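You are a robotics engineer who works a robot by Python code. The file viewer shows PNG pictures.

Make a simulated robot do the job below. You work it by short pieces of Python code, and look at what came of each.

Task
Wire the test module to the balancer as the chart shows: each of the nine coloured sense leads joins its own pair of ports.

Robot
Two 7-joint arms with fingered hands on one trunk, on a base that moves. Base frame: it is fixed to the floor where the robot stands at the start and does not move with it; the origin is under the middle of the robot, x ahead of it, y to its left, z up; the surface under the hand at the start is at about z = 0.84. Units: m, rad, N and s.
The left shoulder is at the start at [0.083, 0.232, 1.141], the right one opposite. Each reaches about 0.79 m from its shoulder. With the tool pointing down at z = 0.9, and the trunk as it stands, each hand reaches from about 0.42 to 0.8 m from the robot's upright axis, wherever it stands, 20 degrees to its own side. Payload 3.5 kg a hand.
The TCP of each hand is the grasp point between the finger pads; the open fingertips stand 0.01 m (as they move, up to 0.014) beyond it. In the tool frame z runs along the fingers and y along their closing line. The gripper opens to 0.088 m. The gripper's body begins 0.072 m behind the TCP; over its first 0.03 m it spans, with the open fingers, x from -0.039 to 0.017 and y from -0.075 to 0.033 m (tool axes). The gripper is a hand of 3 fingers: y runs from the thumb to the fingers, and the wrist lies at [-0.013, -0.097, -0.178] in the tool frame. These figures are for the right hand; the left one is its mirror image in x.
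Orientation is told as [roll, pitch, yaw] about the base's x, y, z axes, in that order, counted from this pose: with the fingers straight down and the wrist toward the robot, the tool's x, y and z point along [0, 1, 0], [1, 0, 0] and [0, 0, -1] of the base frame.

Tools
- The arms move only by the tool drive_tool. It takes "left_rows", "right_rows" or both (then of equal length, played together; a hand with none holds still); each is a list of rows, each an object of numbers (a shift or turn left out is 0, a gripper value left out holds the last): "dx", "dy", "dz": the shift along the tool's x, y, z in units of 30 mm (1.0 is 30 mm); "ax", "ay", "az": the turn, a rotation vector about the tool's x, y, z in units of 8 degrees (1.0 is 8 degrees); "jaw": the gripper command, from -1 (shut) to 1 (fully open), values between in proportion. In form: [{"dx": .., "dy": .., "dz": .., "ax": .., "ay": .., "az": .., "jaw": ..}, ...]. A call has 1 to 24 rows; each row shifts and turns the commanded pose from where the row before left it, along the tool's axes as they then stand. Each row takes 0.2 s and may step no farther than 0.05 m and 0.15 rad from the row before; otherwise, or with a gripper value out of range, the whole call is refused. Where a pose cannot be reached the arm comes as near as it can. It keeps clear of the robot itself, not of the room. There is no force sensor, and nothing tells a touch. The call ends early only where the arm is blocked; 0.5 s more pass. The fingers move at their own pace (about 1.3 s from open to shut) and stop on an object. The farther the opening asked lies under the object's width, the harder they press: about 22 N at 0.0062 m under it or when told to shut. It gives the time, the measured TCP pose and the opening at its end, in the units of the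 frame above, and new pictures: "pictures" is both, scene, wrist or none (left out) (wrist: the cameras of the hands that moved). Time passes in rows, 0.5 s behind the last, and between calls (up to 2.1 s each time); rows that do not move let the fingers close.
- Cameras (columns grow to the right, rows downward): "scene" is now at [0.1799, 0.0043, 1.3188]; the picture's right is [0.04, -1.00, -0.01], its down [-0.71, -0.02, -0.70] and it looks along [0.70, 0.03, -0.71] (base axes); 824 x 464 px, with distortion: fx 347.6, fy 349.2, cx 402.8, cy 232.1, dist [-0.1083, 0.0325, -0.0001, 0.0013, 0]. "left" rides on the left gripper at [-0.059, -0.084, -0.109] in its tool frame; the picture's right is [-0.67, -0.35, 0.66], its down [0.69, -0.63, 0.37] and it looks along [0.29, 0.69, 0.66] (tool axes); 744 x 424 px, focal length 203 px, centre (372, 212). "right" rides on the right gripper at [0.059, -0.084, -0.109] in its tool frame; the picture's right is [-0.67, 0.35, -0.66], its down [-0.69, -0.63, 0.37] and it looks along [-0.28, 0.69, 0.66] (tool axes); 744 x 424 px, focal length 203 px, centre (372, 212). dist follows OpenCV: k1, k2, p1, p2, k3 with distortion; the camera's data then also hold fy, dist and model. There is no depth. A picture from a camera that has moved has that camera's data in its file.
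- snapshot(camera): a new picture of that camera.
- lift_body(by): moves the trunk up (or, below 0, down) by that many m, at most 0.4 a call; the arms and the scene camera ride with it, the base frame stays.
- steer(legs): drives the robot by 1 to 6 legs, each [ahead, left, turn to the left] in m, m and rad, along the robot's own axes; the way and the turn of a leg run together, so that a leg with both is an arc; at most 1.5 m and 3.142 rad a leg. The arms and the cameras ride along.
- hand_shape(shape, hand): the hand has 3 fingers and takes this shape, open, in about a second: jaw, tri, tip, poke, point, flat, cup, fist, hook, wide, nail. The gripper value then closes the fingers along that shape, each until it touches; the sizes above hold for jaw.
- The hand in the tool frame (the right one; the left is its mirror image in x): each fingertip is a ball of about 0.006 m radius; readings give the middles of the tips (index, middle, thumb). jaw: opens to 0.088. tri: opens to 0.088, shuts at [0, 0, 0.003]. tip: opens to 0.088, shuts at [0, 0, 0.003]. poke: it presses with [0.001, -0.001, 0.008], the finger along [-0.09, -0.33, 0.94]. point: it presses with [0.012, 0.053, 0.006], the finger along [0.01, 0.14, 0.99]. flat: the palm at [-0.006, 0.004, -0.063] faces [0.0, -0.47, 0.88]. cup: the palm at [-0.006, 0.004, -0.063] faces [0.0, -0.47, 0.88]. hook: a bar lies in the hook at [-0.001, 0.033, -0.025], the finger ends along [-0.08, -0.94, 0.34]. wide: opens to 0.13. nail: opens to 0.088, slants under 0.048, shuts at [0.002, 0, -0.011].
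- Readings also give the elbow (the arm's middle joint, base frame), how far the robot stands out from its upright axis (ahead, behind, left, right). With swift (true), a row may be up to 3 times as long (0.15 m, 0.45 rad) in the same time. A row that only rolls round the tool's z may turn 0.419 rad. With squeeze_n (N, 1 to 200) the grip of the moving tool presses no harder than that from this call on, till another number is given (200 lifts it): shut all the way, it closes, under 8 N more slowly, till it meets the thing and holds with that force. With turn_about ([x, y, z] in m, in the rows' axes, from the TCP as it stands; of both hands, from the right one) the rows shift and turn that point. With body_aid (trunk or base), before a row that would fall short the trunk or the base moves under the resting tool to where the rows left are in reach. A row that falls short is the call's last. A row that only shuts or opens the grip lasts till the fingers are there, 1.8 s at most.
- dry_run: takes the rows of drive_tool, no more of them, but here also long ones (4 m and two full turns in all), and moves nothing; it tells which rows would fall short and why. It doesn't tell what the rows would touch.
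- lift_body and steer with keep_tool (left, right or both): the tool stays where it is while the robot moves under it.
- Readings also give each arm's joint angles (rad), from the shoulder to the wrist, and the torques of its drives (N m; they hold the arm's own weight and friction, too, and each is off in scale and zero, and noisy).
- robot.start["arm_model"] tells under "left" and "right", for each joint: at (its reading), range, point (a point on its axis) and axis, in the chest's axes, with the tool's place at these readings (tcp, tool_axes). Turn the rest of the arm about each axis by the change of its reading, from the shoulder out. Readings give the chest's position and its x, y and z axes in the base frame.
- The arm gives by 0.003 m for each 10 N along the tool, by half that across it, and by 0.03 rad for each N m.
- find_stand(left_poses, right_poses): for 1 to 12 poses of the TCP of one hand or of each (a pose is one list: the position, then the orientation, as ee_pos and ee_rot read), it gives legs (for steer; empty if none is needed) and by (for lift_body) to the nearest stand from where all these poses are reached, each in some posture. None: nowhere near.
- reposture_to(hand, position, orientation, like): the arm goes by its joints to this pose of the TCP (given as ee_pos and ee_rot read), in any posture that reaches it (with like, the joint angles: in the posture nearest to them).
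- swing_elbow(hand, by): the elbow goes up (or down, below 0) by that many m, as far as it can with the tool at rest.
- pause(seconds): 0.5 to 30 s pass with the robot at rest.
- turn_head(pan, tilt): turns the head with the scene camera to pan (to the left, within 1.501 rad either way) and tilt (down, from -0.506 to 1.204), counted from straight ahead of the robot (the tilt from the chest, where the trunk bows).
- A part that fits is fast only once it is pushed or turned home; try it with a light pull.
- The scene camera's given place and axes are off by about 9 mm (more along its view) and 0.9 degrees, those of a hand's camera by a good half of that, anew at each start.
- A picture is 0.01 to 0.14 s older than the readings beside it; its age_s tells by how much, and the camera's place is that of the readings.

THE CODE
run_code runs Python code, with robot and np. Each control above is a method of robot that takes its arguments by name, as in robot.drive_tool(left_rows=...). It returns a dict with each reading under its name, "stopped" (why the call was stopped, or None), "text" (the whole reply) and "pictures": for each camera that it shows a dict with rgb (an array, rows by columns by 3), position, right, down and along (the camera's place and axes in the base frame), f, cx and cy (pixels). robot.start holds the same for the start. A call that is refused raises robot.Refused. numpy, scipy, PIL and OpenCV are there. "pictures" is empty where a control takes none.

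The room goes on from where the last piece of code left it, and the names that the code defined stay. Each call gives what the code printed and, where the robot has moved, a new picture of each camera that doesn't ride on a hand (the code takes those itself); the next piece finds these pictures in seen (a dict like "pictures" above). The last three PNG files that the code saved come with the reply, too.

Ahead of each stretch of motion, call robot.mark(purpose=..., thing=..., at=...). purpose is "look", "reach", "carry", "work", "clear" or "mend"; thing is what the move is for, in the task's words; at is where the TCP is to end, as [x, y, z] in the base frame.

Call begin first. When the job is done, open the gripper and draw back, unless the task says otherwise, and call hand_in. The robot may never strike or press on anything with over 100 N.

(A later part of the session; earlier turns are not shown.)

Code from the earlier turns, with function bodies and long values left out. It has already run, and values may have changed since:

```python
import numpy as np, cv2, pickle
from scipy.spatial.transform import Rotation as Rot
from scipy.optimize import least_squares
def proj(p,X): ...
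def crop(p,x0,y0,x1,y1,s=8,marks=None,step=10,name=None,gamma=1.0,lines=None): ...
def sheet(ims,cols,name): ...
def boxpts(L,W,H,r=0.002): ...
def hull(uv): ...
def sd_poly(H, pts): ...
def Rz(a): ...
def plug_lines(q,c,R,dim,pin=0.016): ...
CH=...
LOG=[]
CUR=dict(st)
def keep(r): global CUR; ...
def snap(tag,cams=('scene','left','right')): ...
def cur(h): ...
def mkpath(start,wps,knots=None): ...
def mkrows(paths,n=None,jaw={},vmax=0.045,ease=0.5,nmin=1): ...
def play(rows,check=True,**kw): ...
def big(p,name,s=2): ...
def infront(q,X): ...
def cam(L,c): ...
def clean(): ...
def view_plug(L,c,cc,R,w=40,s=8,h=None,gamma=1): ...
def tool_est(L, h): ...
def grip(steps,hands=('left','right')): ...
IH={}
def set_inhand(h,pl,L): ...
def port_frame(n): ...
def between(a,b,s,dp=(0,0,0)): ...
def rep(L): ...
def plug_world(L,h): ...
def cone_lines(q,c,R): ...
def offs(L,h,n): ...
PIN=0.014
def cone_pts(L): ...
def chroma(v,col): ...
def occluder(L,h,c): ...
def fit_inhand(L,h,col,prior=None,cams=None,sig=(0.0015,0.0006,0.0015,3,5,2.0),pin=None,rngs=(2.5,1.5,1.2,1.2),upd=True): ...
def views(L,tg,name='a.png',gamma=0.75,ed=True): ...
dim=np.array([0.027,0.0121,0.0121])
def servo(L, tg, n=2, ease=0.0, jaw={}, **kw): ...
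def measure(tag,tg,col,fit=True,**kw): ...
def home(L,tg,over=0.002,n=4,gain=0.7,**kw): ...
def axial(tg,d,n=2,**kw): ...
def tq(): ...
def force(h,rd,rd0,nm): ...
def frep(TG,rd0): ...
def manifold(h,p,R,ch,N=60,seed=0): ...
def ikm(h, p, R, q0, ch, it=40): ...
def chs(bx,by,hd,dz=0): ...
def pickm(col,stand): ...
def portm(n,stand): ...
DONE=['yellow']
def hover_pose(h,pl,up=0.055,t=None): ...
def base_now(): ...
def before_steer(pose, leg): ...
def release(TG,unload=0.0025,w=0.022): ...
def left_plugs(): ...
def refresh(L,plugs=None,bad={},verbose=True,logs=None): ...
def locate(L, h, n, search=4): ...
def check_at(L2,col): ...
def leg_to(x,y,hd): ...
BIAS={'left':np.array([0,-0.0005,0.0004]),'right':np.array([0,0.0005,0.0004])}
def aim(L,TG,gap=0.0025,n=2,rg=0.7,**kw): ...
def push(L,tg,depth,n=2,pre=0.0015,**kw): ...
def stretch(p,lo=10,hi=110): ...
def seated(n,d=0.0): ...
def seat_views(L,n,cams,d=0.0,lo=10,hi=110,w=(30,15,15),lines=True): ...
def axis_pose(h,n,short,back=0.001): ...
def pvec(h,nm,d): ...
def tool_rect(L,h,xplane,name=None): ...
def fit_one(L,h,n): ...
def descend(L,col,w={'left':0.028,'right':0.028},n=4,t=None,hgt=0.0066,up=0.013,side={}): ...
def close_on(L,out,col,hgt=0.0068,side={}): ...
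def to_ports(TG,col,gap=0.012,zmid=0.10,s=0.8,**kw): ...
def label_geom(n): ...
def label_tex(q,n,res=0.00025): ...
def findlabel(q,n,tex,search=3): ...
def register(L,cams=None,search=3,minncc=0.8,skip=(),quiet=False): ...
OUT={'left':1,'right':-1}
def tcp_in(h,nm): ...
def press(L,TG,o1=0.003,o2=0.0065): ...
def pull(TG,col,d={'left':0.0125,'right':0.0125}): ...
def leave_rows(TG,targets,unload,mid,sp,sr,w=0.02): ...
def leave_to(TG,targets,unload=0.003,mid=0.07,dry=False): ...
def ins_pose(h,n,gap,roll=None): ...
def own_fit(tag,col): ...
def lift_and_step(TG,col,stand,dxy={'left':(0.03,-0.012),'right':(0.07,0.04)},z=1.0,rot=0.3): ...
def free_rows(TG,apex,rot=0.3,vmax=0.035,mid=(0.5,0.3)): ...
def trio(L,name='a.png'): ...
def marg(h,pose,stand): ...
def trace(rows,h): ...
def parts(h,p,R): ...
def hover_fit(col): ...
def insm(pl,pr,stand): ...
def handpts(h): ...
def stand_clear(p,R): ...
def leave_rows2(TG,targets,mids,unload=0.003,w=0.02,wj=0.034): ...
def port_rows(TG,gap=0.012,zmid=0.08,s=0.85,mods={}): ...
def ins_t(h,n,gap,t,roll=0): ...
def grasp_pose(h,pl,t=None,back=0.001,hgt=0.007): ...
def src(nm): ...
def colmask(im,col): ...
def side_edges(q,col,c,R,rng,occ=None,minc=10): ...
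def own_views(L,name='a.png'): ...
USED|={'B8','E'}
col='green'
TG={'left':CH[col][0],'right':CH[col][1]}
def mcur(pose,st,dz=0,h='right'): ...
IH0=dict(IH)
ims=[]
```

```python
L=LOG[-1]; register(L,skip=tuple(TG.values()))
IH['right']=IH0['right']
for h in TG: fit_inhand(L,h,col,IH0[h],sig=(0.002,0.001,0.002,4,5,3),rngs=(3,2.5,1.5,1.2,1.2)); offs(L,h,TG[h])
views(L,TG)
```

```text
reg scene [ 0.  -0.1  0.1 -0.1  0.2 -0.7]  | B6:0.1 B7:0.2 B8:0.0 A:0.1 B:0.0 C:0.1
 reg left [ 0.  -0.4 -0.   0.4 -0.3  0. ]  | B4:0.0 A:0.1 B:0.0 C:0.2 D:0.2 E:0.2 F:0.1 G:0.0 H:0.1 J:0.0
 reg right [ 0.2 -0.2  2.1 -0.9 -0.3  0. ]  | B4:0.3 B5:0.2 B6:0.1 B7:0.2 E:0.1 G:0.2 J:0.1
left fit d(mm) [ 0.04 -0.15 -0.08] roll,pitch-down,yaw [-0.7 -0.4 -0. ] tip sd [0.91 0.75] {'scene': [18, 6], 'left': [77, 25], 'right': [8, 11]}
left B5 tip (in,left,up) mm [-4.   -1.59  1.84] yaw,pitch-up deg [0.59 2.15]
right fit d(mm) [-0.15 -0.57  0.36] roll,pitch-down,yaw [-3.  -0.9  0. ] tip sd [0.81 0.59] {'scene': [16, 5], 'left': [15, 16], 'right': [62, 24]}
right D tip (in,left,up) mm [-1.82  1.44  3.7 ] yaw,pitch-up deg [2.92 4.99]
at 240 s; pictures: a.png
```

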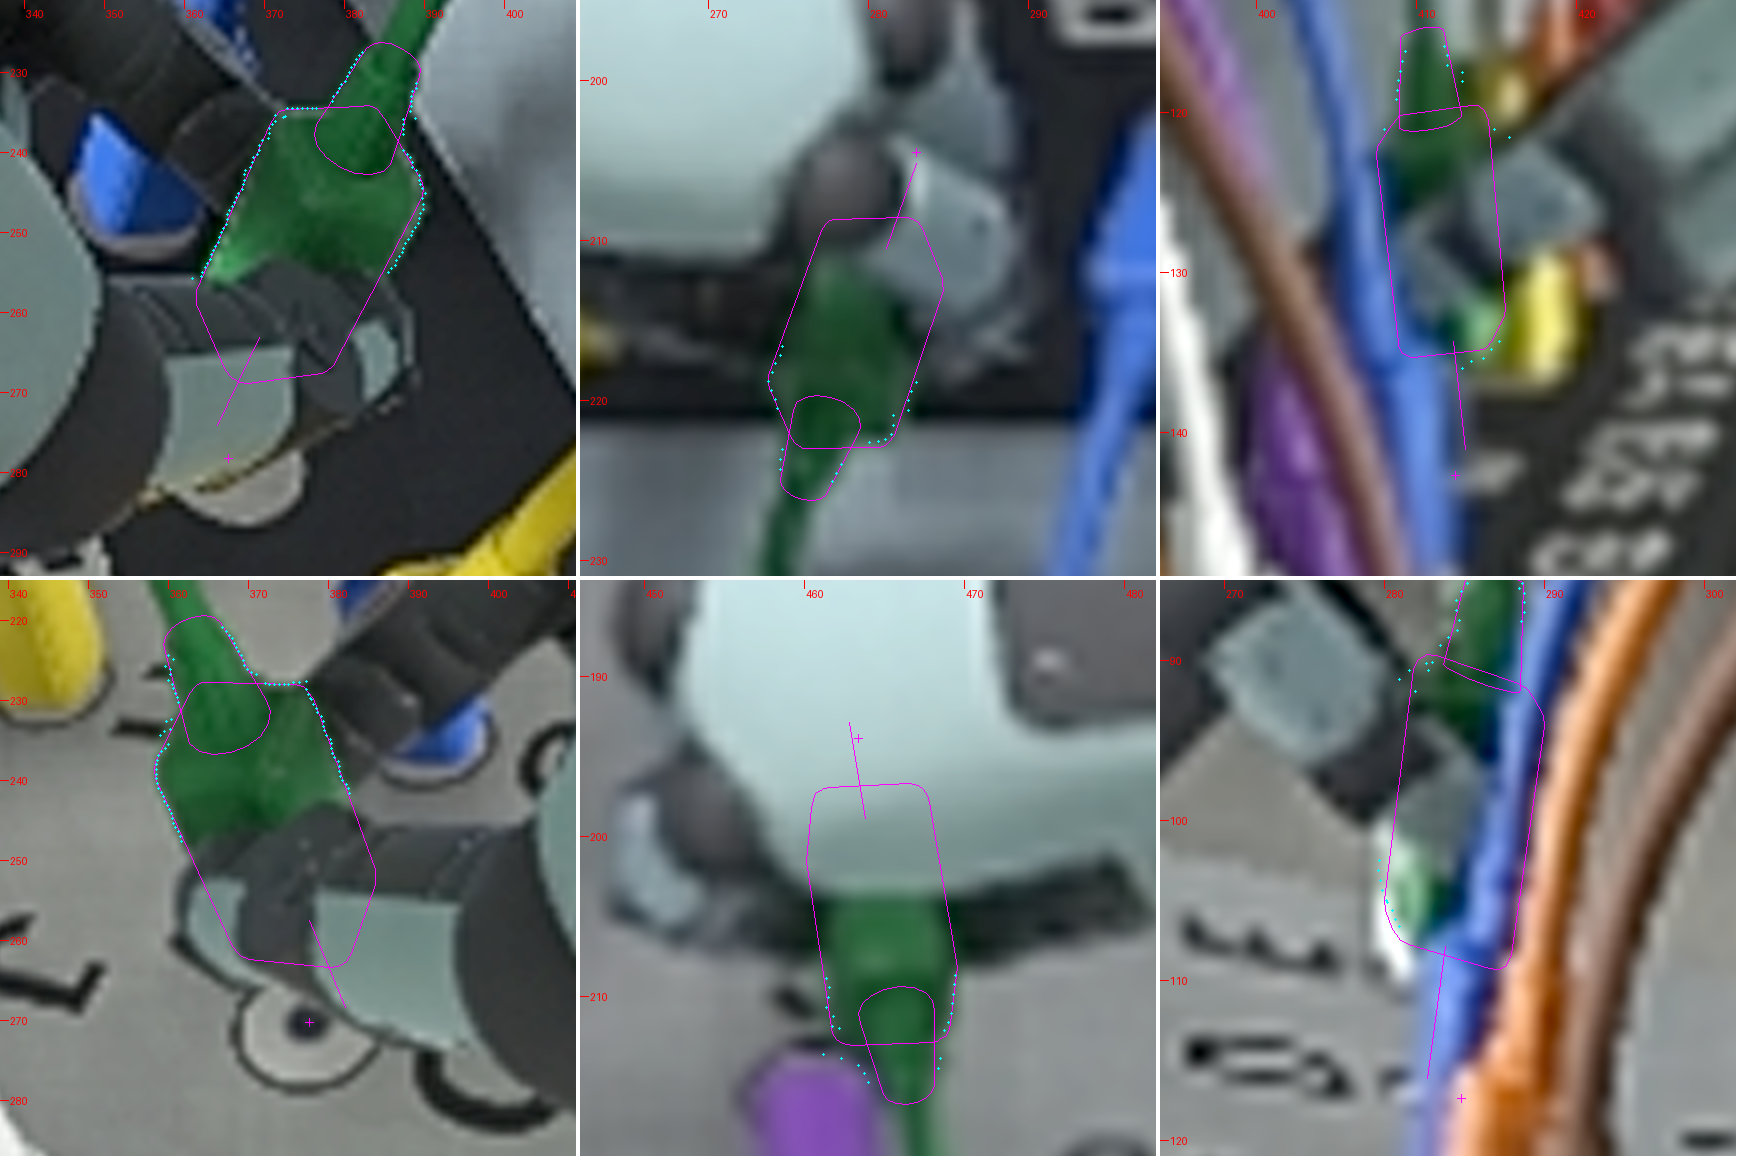

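```python
IH0=dict(IH); aim(L,TG,gap=0.002,n=2,rg=0.55); print(CUR['right_fingertips'][::2]); L=measure('near4 '+col,TG,col,skip=tuple(TG.values()),quiet=True)
```

```text
[[0.0012, 0.0095, 0.0032], [0.0014, -0.0099, 0.002]]
left fit d(mm) [-0.14  0.11  0.04] roll,pitch-down,yaw [-0.3  0.3 -0.2] tip sd [0.79 0.68] {'scene': [20, 5], 'left': [76, 25], 'right': [8, 11]}
left B5 tip (in,left,up) mm [-1.76 -0.02 -0.23] yaw,pitch-up deg [-0.23  0.67]
right fit d(mm) [-0.32  0.07 -0.44] roll,pitch-down,yaw [-0.1  1.1 -0.3] tip sd [0.72 0.49] {'scene': [23, 4], 'left': [5, 8], 'right': [62, 23]}
right D tip (in,left,up) mm [-2.09 -0.6  -0.17] yaw,pitch-up deg [1.15 1.48]
at 241 s; pictures: scene, a.png
```

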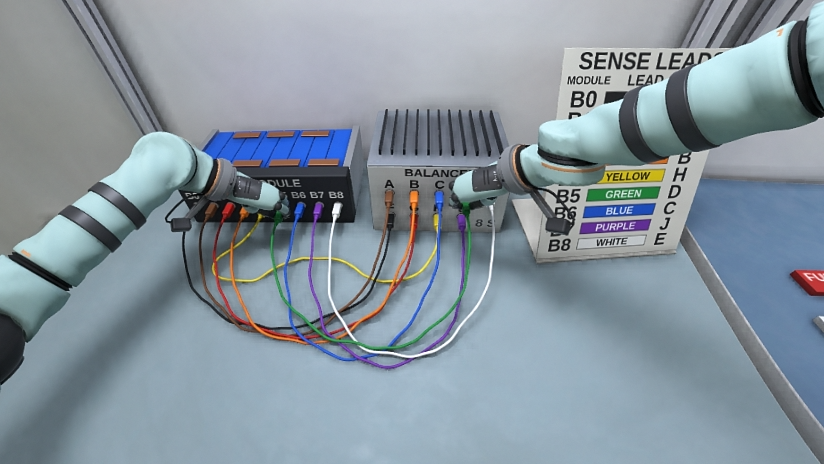

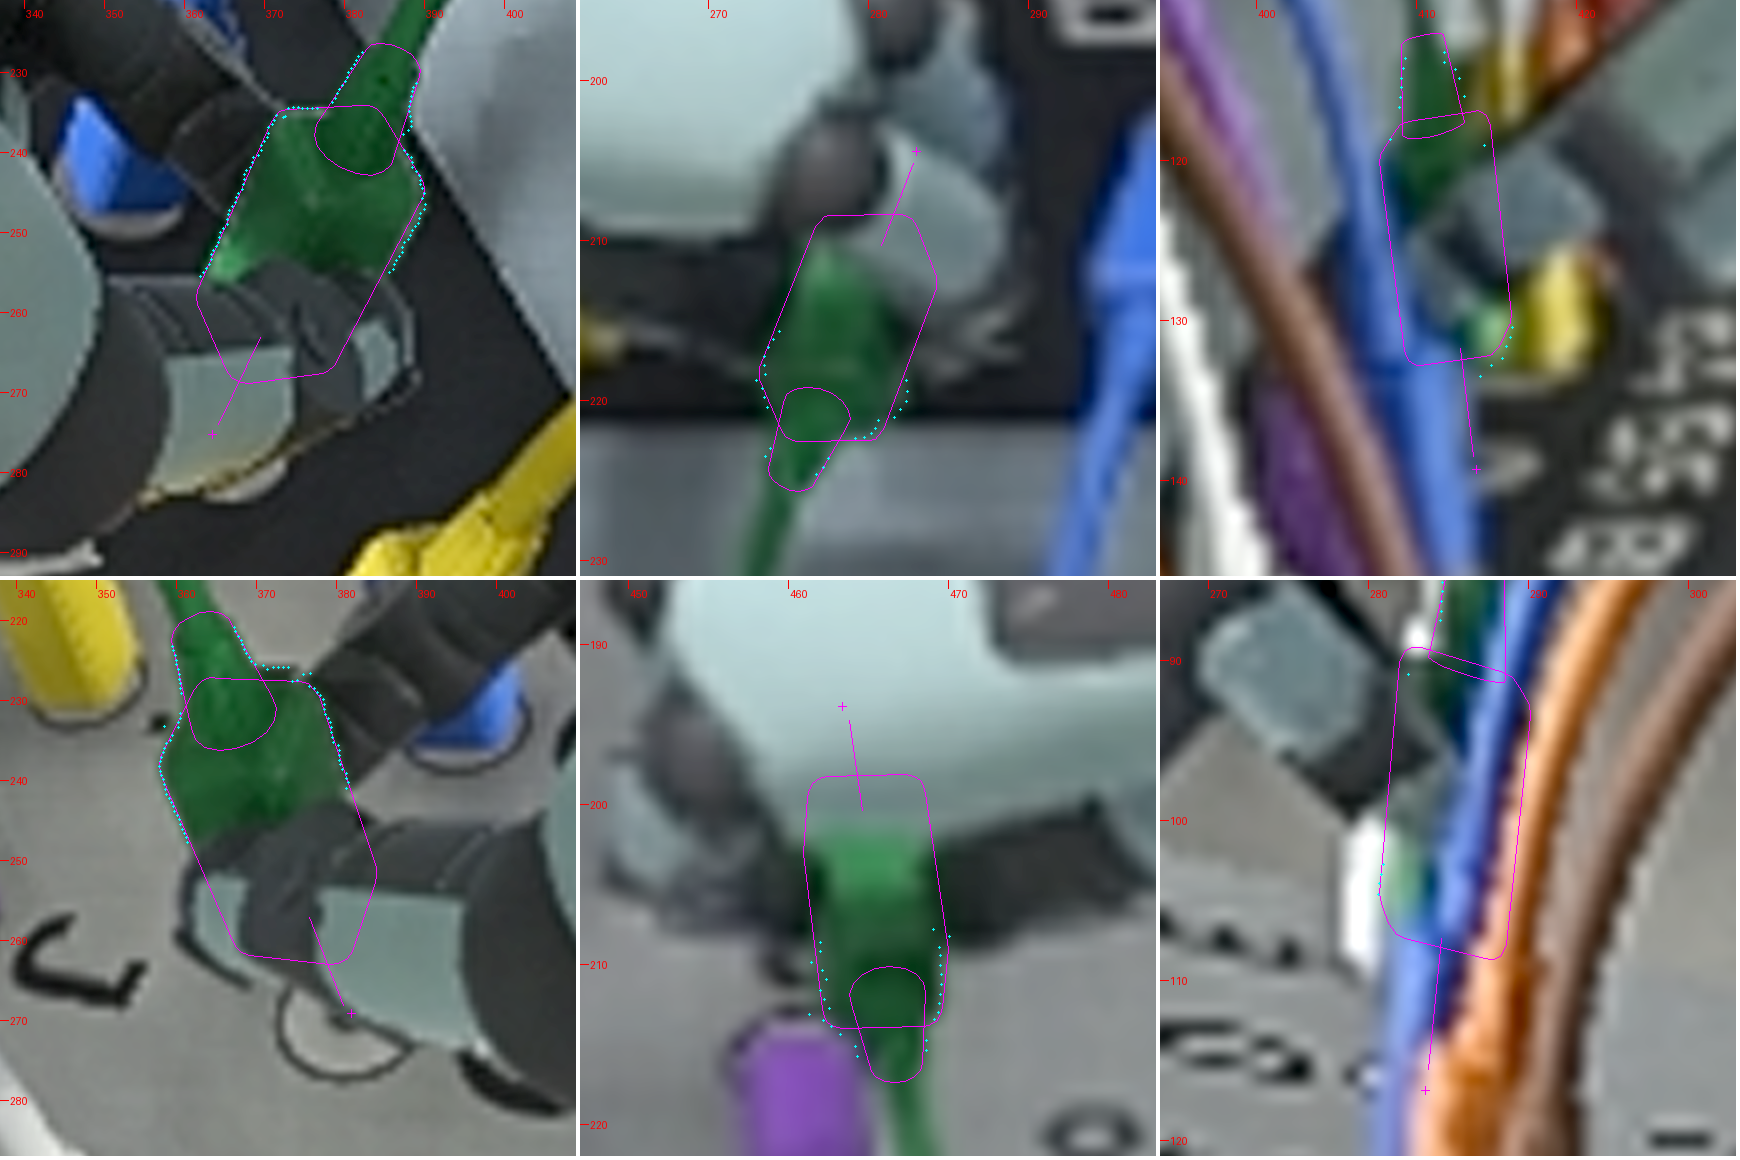

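```python
B0_=dict(BIAS); BIAS['right']=np.array([0,0.0002,0.0004])
RD0=dict(CUR); IH0=dict(IH); push(L,TG,0.005,n=3); BIAS.update(B0_); frep(TG,RD0); print(CUR['right_fingertips'][::2]); L=measure('in '+col,TG,col,skip=tuple(TG.values()),quiet=True)
```

```text
left F [ 2.1 -0.4 -0.4] tcp [-24.2  -1.7   4.6] gap 0.0099
right F [ 2.9  1.1 -1.8] tcp [-25.1   1.5   4. ] gap 0.0078
[[0.0012, 0.0095, 0.0032], [0.0019, -0.0103, 0.0022]]
left fit d(mm) [-1.38 -0.08 -0.37] roll,pitch-down,yaw [-0.7 -0.3  0.5] tip sd [0.8 0.7] {'scene': [20, 5], 'left': [79, 25], 'right': [7, 7]}
left B5 tip (in,left,up) mm [2.86 0.31 1.69] yaw,pitch-up deg [0.3  0.97]
right fit d(mm) [-0.86  0.17 -0.48] roll,pitch-down,yaw [ 3.3 -1.3 -1.6] tip sd [0.89 0.7 ] {'scene': [23, 4], 'left': [6, 2], 'right': [61, 26]}
right D tip (in,left,up) mm [2.69 0.76 0.16] yaw,pitch-up deg [-0.44  2.93]
at 243 s; pictures: scene, a.png
```

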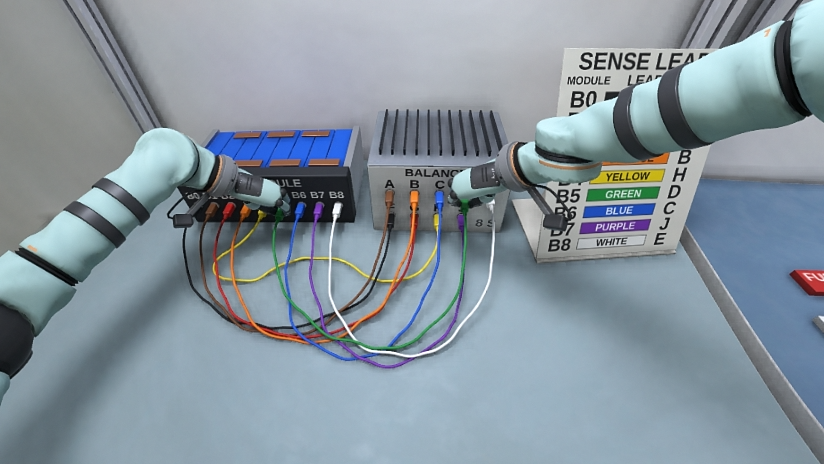

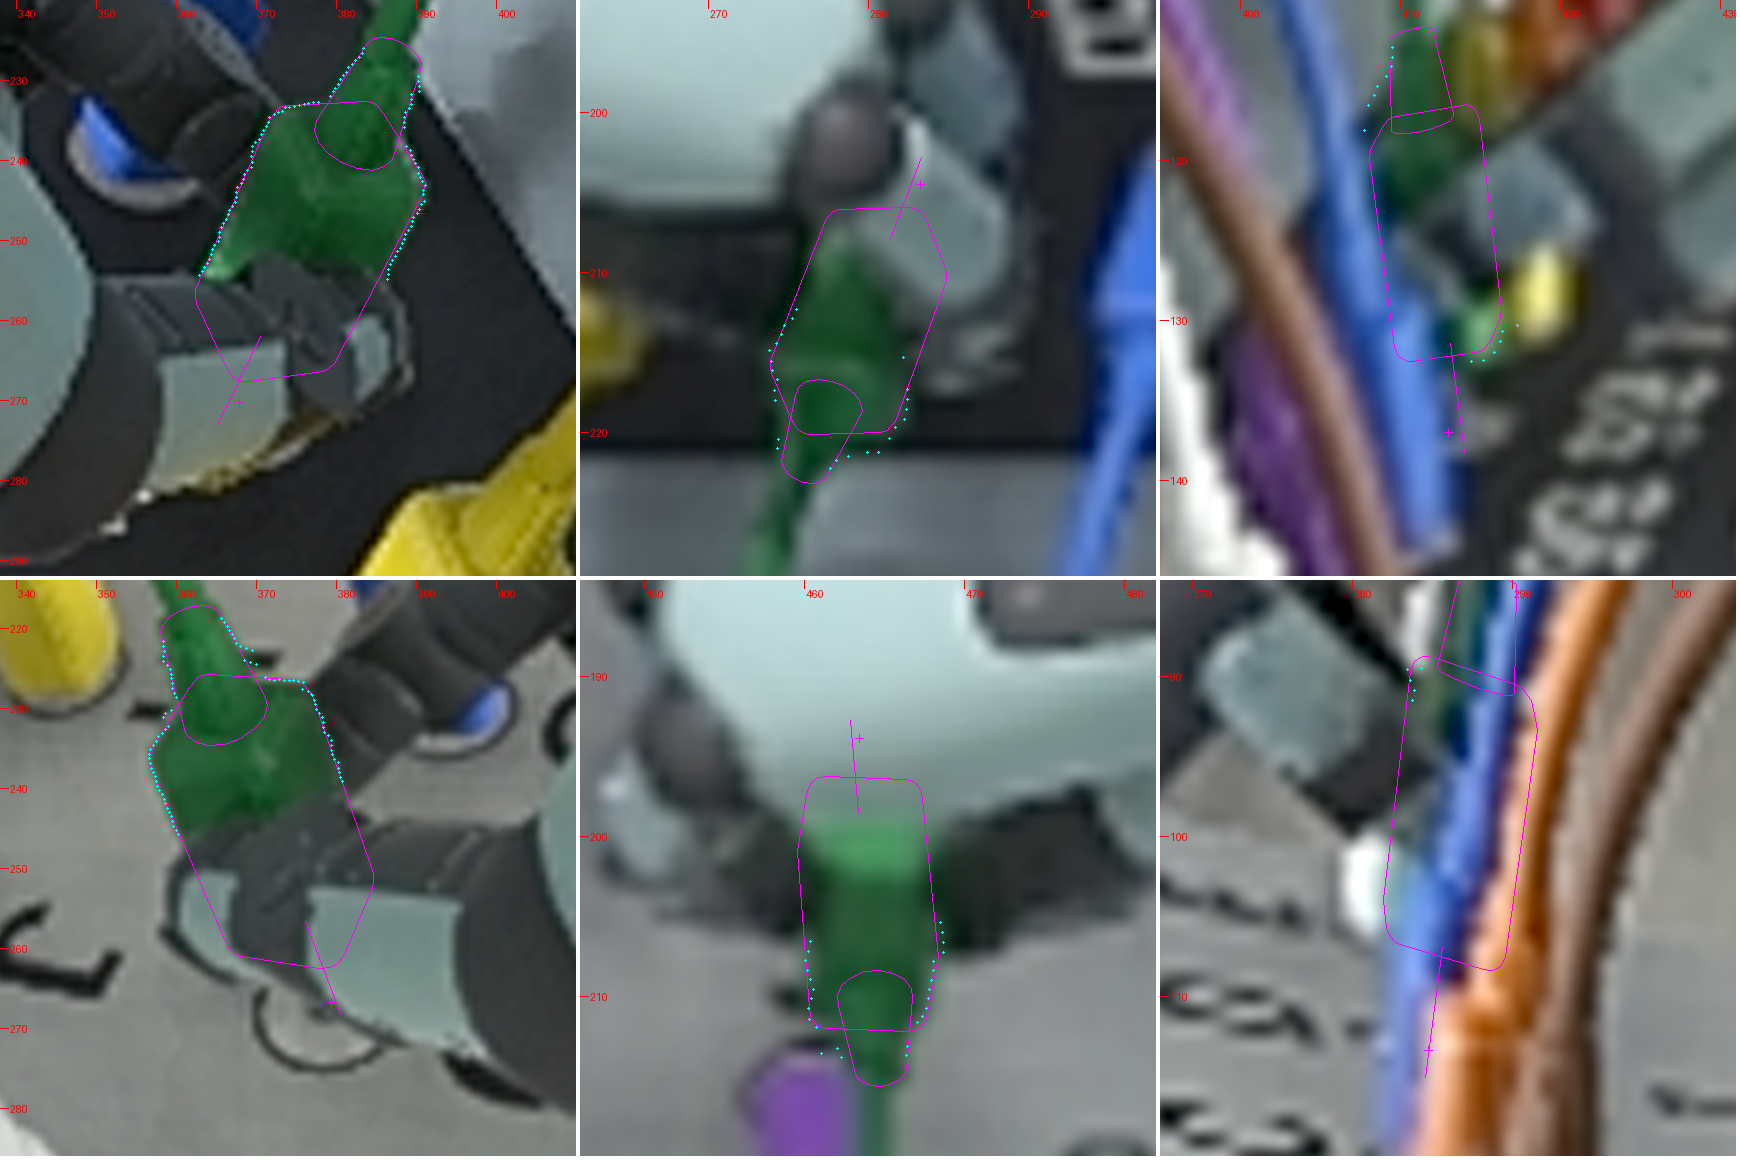

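```python
ok=press(L,TG); print(ok,[l for l in CUR['text'].split('\n') if 'reach' in l]); L=measure('home '+col,TG,col,skip=tuple(TG.values()),quiet=True)
```

```text
left F [ 8.6  0.9 -0.1] tcp [-13.4  -0.7   3.7] gap 0.0086
right F [ 7.1 -2.7 -0.6] tcp [-13.7   0.1   5.1] gap 0.0083
   left lat err [ 0.6 -0.6] thumb -0.0016
   right lat err [ 0.3 -1.3] thumb -0.0036
left F [12.4  2.   0.2] tcp [-11.4   1.1   3.3] gap 0.0086
right F [13.1 -2.4  1. ] tcp [-11.6   0.9   4.9] gap 0.0085
   lat err {'left': array([-1.2, -0.2]), 'right': array([-0.4, -1.1])} thumbs [-0.0037, -0.0036]
True []
left fit d(mm) [-4.21 -0.89 -0.85] roll,pitch-down,yaw [-1.2 -0.4  1.2] tip sd [0.79 0.7 ] {'scene': [27, 5], 'left': [80, 27], 'right': [9, 7]}
left B5 tip (in,left,up) mm [12.53  0.07  0.87] yaw,pitch-up deg [0.79 0.98]
right fit d(mm) [-3.4   0.59 -0.93] roll,pitch-down,yaw [ 3.9  2.2 -0.7] tip sd [0.79 0.61] {'scene': [28, 2], 'left': [6, 9], 'right': [66, 24]}
right D tip (in,left,up) mm [13.39  1.16 -0.21] yaw,pitch-up deg [ 0.86 -0.68]
at 245 s; pictures: scene, a.png
```

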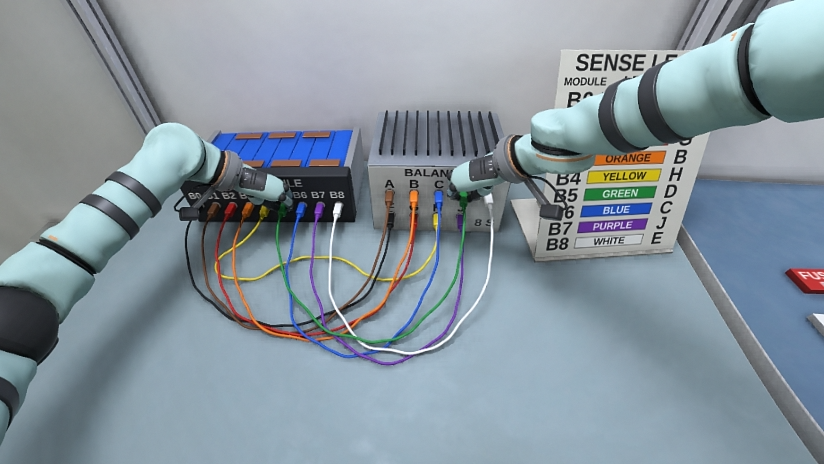

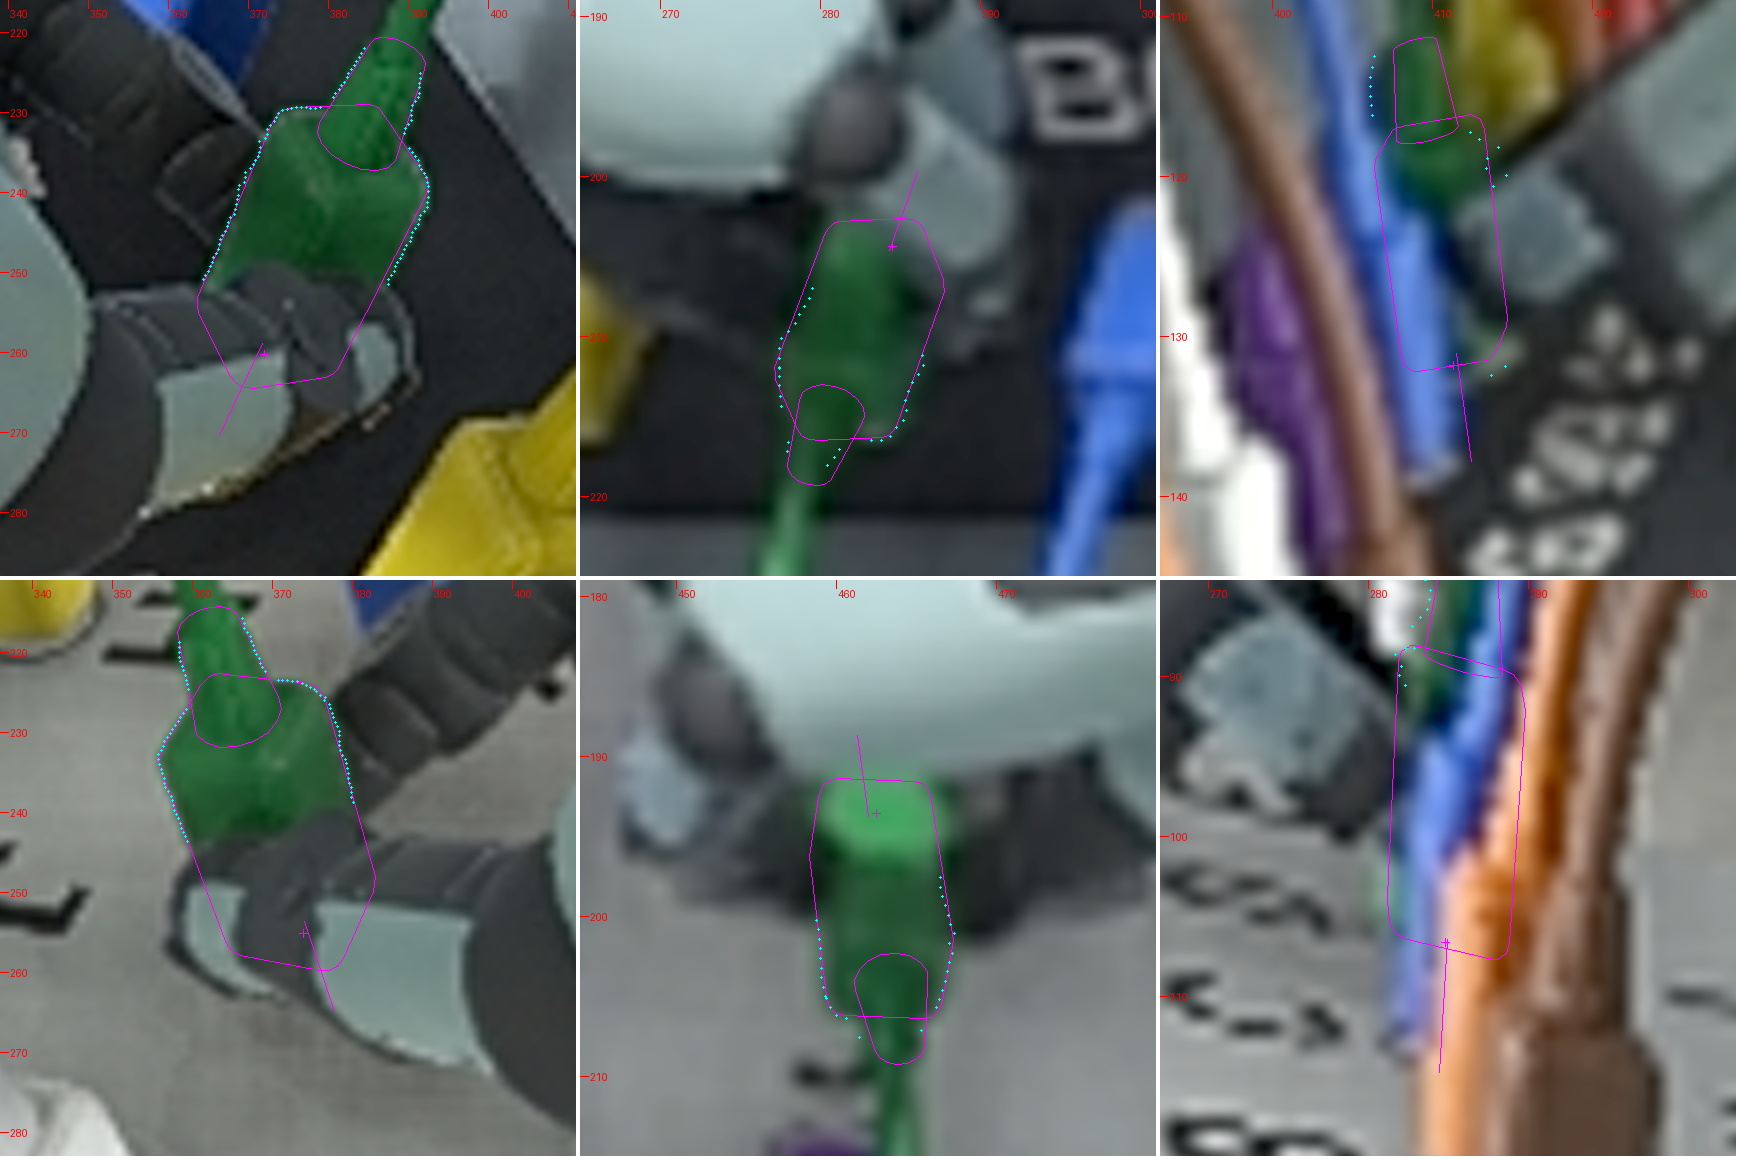

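```python
L=pull(TG,col,d={'left':0.0155,'right':0.0155})
```

```text
left F [-2.6 -2.1 -3.7] tcp [-14.7  -0.3   2. ] gap 0.0085
right F [-3.3  0.5 -1.4] tcp [-16.    0.4   3.3] gap 0.0084
left fit d(mm) [-0.78 -0.68  0.25] roll,pitch-down,yaw [-0.4 -3.3  2. ] tip sd [0.74 0.67] {'scene': [22, 5], 'left': [78, 27], 'right': [7, 1]}
left B5 tip (in,left,up) mm [11.99  0.97  1.65] yaw,pitch-up deg [1.98 3.99]
right fit d(mm) [0.04 0.31 0.05] roll,pitch-down,yaw [ 3.1 -0.2 -1.4] tip sd [0.84 0.67] {'scene': [23, 4], 'left': [2, 0], 'right': [61, 24]}
right D tip (in,left,up) mm [13.21  0.45  0.84] yaw,pitch-up deg [-0.3   1.68]
at 246 s; pictures: scene, a.png
```

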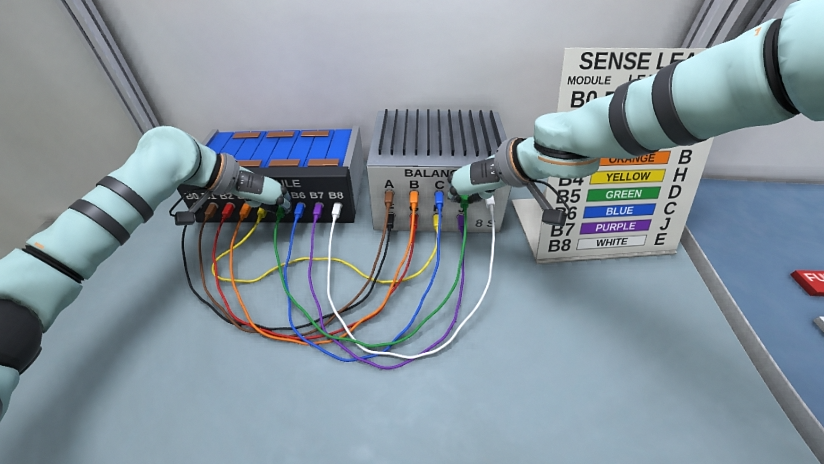

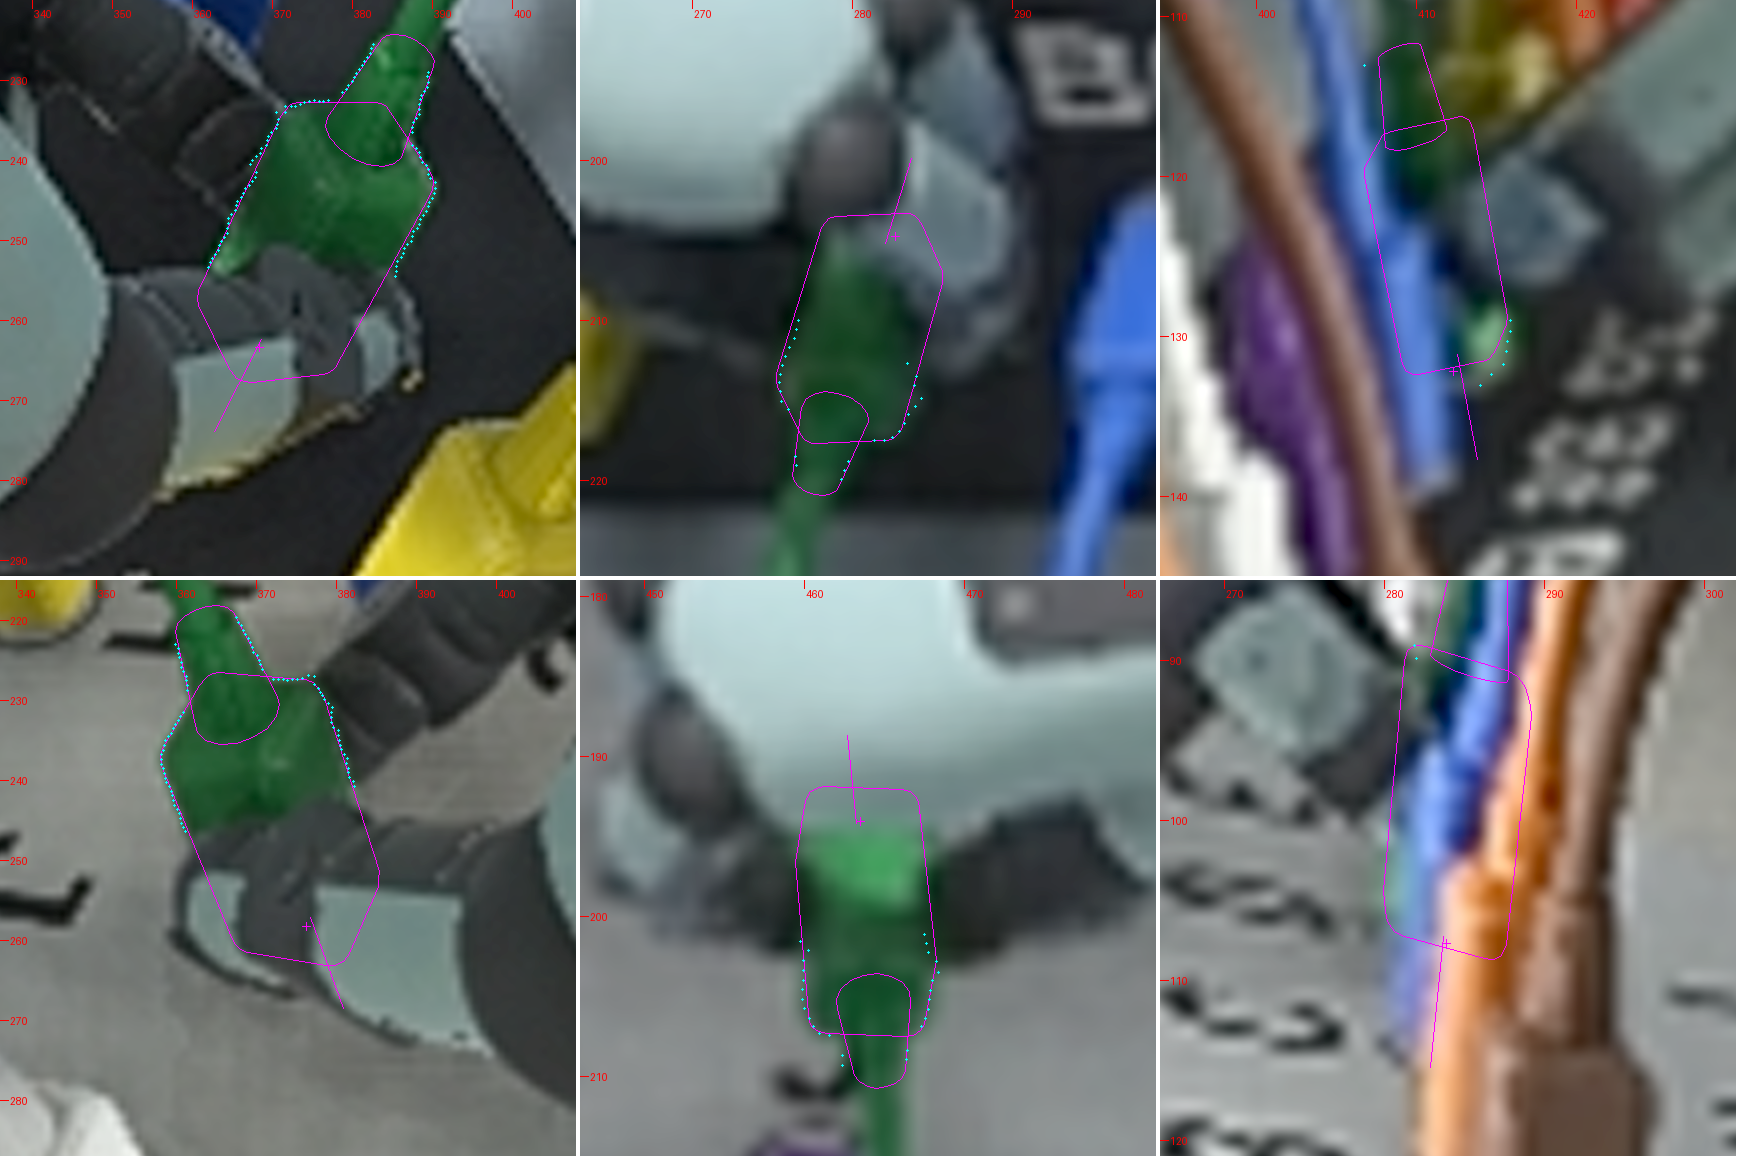

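```python
PC={v:k for k in CH for v in CH[k]}
def depth_fit(Ls,n,cams,occh=None,verbose=True):
    col_=PC[n]; c,Rn=port_frame(n); B=boxpts(*dim); C=cone_pts(dim[0])
    def pose(x):
        R=Rn@Rot.from_rotvec(x[1:4]).as_matrix(); m=c+Rn@np.r_[0,x[4:6]]
        return m-R[:,0]*(0.0135+x[0]),R
    x=np.zeros(6); s=np.array([0.003,np.radians(6),np.radians(2),np.radians(1.5),0.0003,0.0003])
    V=[(cam(Lx,cn),occluder(Lx,occh,cn) if occh else None) for Lx in Ls for cn in cams]; V=[v for v in V if infront(v[0],c) and (proj(v[0],c)[0]>12).all() and (proj(v[0],c)[0]<np.array(v[0]['rgb'].shape[1::-1])-12).all()]
    for rng in(2,1.5,1.2):
        cc,R=pose(x); ED=[side_edges(q,col_,cc,R,rng,oc) for q,oc in V]
        def res(x):
            cc,R=pose(x); r=[x/s]
            for (q,_),E2 in zip(V,ED):
                for Pm,e in zip((B,C),E2):
                    if len(e): d=sd_poly(hull(proj(q,Pm@R.T+cc)),e)/0.3; r.append(np.sign(d)*np.sqrt(np.log1p(d*d))*0.55)
            return np.concatenate(r)
        o=least_squares(res,x,x_scale=s); x=o.x
    sd=np.sqrt(np.linalg.inv(o.jac.T@o.jac)[0,0])
    if verbose: print(n,col_,'out mm %.2f +-%.2f'%(x[0]*1000,sd*1000),'ang',np.round(np.degrees(x[1:4]),1),[sum(map(len,e)) for e in ED])
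    return pose(x)
for n in('B2','B3','B4','B6','B7','B8'): depth_fit([L],n,['scene'])
depth_fit([L],'B5',['scene'],'left')
ims=[]
for n in('B5','B6','B7'):
    cc,R=seated(n); q=cam(L,'scene'); u,v=proj(q,cc)[0]; ims.append(crop(q,u-13,v-13,u+13,v+15,24,lines=plug_lines(q,cc,R,dim,PIN)+cone_lines(q,cc,R),gamma=0.6,step=0))
sheet(ims,3,'a.png')
```

```text
B2 red out mm 0.85 +-0.57 ang [ 1.6  0.  -0.1] [65]
B3 orange out mm 1.73 +-0.65 ang [ 1.5 -0.5  0.3] [65]
B4 yellow out mm 2.14 +-0.94 ang [-1.4  0.1 -0.4] [37]
B6 blue out mm -0.15 +-0.63 ang [ 2.3 -0.2 -0.2] [61]
B7 purple out mm -0.83 +-0.60 ang [ 3.7 -0.1 -0.2] [60]
B8 white out mm 0.58 +-0.66 ang [ 2.6 -0.1 -0.8] [60]
B5 green out mm 1.84 +-1.06 ang [-0.8 -1.5  1.2] [23]
at 246 s; pictures: a.png
```

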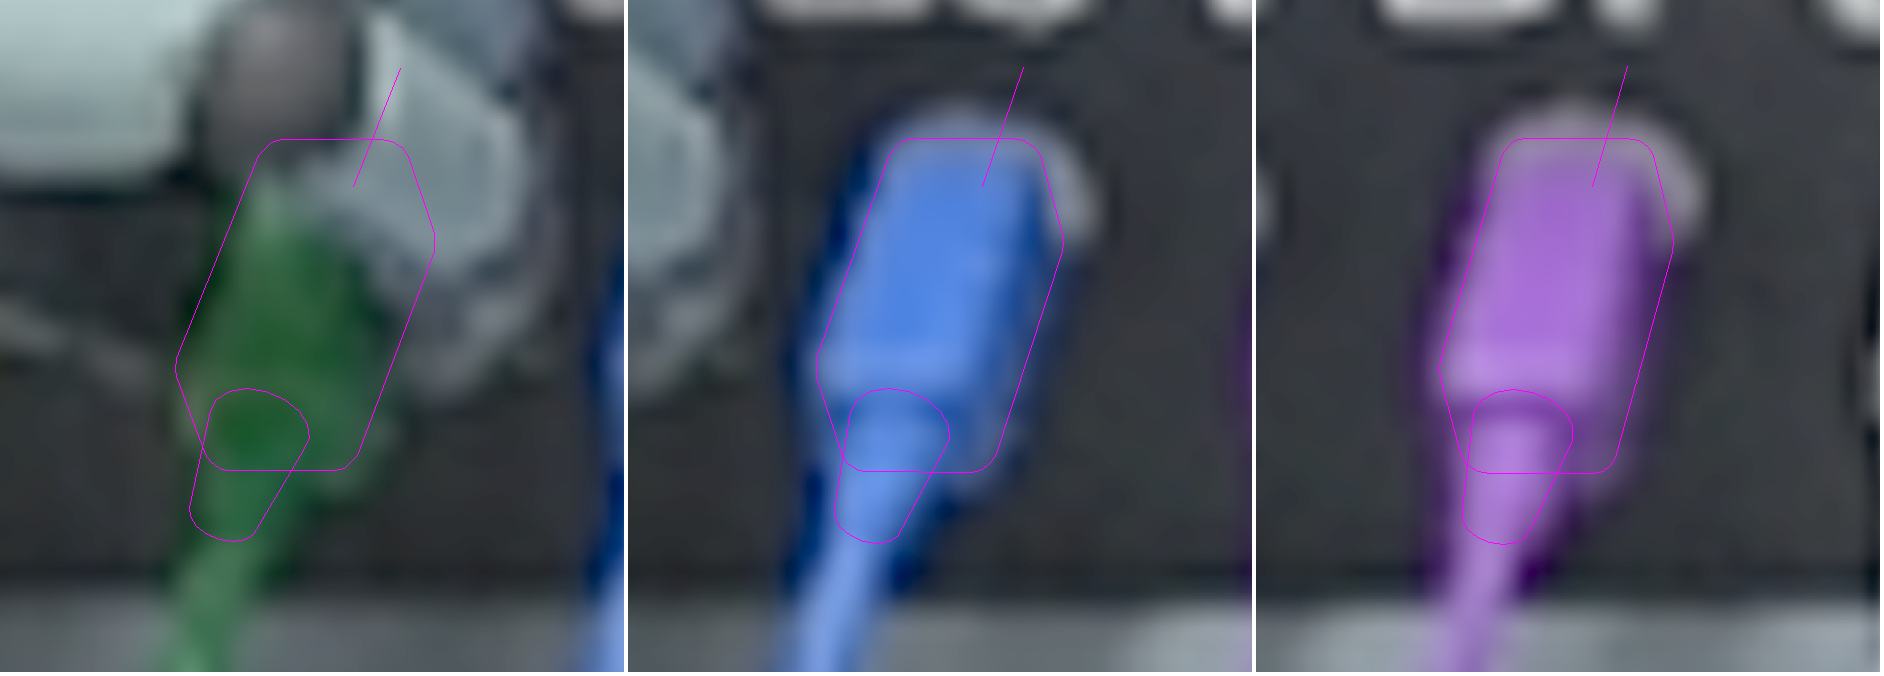

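```python
USED|={'B5','D'}; DONE.append('green')
FIN={'left':np.array([0.69,0.30,1.0]),'right':np.array([0.635,-0.16,1.04])}
pre=release(TG,0.003,0.02); paths={}
for h in TG:
    p,R=cur(h); a=(p-R[:,2]*0.04+[0,0,0.015],R); paths[h]=mkpath((p,R),[a,(FIN[h],R)],[0,0.35,1])
rows=mkrows(paths,ease=0.6,vmax=0.032)
for k in rows: rows[k][4]['jaw']=1.0; rows[k]=pre[k]+rows[k]
print(len(rows['left_rows']),[float(round(stand_clear(*x),3)) for x in trace(rows,'right')],robot.dry_run(**rows)['text'].split('\n')[0][:200]); print([np.round(x[0],3).tolist() for x in trace(rows,'left')])
robot.mark(purpose='clear',thing='let go of the green plugs and draw both hands back',at=[float(v) for v in FIN['left']])
play(rows); print(CUR['left_finger_gap'],CUR['right_finger_gap'],cur('left')[0],cur('right')[0])
snap('final'); L=LOG[-1]; register(L); big(L['pics']['scene'],'a.png',2); big(L['pics']['left'],'b.png',2); big(L['pics']['right'],'c.png',2)
```

```text
11 [0.056, 0.056, 0.059, 0.063, 0.071, 0.081, 0.089, 0.087, 0.09, 0.098, 0.105] right hand would fall short: row 11 (row 11: joint 3, 5 at its end (1 is at the shoulder); short by 0.01 m and 0.0 rad; another posture of the arm reaches the last pose; with body_aid the robot looks 
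[[0.805, 0.215, 0.891], [0.805, 0.215, 0.891], [0.804, 0.215, 0.901], [0.799, 0.216, 0.917], [0.792, 0.217, 0.934], [0.781, 0.219, 0.95], [0.765, 0.23, 0.965], [0.746, 0.248, 0.979], [0.725, 0.268, 0.989], [0.706, 0.287, 0.996], [0.693, 0.3, 1.0]]
right hand would fall short: row 11 (row 11: joint 3, 5 at its end (1 is at the shoulder); short by 0.01 m and 0.0 rad; another posture of the arm reaches the last pose; with body_aid the robot looks for a place from which the rows are in reach)
left fingertips at the last pose, as now bent (base frame): [[0.69, 0.291, 0.996], [0.675, 0.304, 1.048], [0.691, 0.31, 0.997]]
right fingertips at the last pose, as now bent (base frame): [[0.637, -0.152, 1.036], [0.615, -0.161, 1.085], [0.634, -0.171, 1.037]]
Traceback (most recent call last):
  File "code152", line 10, in <module>
    play(rows); print(CUR['left_finger_gap'],CUR['right_finger_gap'],cur('left')[0],cur('right')[0])
    ~~~~^^^^^^
RuntimeError: dry run
at 246 s; pictures: scene
```

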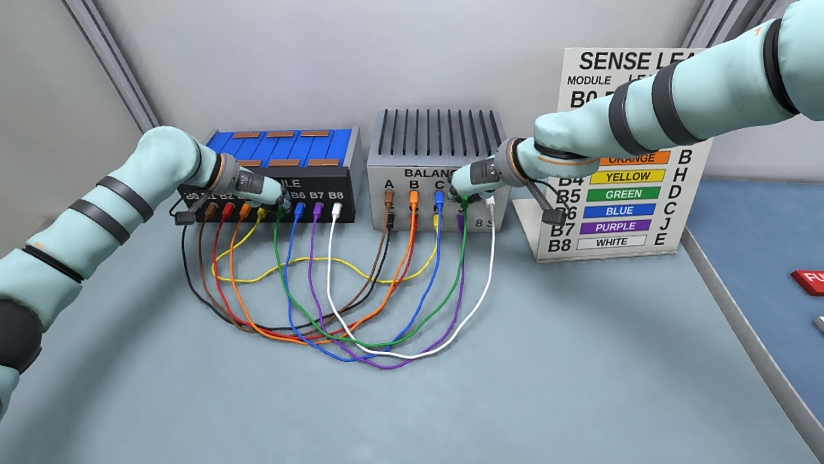

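```python
FIN={'left':np.array([0.69,0.30,1.0]),'right':np.array([0.645,-0.16,1.025])}
good=None
for yaw in (30,40,20):
    pre=release(TG,0.003,0.02); paths={}
    for h in TG:
        p,R=cur(h); a=(p-R[:,2]*0.04+[0,0,0.015],R); paths[h]=mkpath((p,R),[a,(FIN[h],Rz(np.radians(yaw)*OUT[h])@R)],[0,0.33,1])
    rows=mkrows(paths,ease=0.6,vmax=0.032)
    for k in rows: rows[k][4]['jaw']=1.0; rows[k]=pre[k]+rows[k]
    tx=robot.dry_run(**rows)['text'].split('\n')[0]; tr=trace(rows,'right')
    print(yaw,len(tr),round(min(stand_clear(*x) for x in tr),3),tx[:120],[mcur(x,base_now()) for x in tr[4::2]])
    if 'every row' in tx: good=rows; break
play(good); print(CUR['left_finger_gap'],CUR['right_finger_gap'],cur('left')[0],cur('right')[0],[l for l in CUR['text'].split('\n') if 'reach' in l])
snap('final'); L=LOG[-1]; register(L); big(L['pics']['scene'],'a.png',2); big(L['pics']['left'],'b.png',2); big(L['pics']['right'],'c.png',2)
```

```text
30 11 0.056 every row is in reach [(0.14, 3), (0.09, 3), (0.3, 3), (0.35, 7)]
0.078 0.0863 [0.6916 0.2994 0.998 ] [ 0.6451 -0.161   1.0245] []
 reg scene [ 0.   0.3  0.4 -0.5  0.1 -0.3]  | B3:0.2 B4:0.1 B5:0.1 B6:0.2 B7:0.2 B8:0.0 A:0.1 B:0.0 C:0.1 D:0.0
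 reg left [-0.6 -0.  -1.1  1.1 -0.4  0.4]  | B0:0.1 B3:0.2 B4:0.1 B5:0.1 B6:0.1 B7:0.3 B8:0.2 A:0.1 B:0.0 C:0.1 D:0.0 E:0.1 F:0.0 H:0.2
 reg right [ 0.3 -1.1 -0.   0.6  0.2  0.2]  | B0:0.1 B1:0.1 B2:0.1 B3:0.1 B4:0.1 B5:0.0 B6:0.1 B7:0.2 B8:0.2 A:0.0 B:0.1 C:0.1 D:0.0 E:0.1 G:0.0 H:0.1 J:0.2
at 251 s; pictures: scene, a.png, b.png, c.png
```

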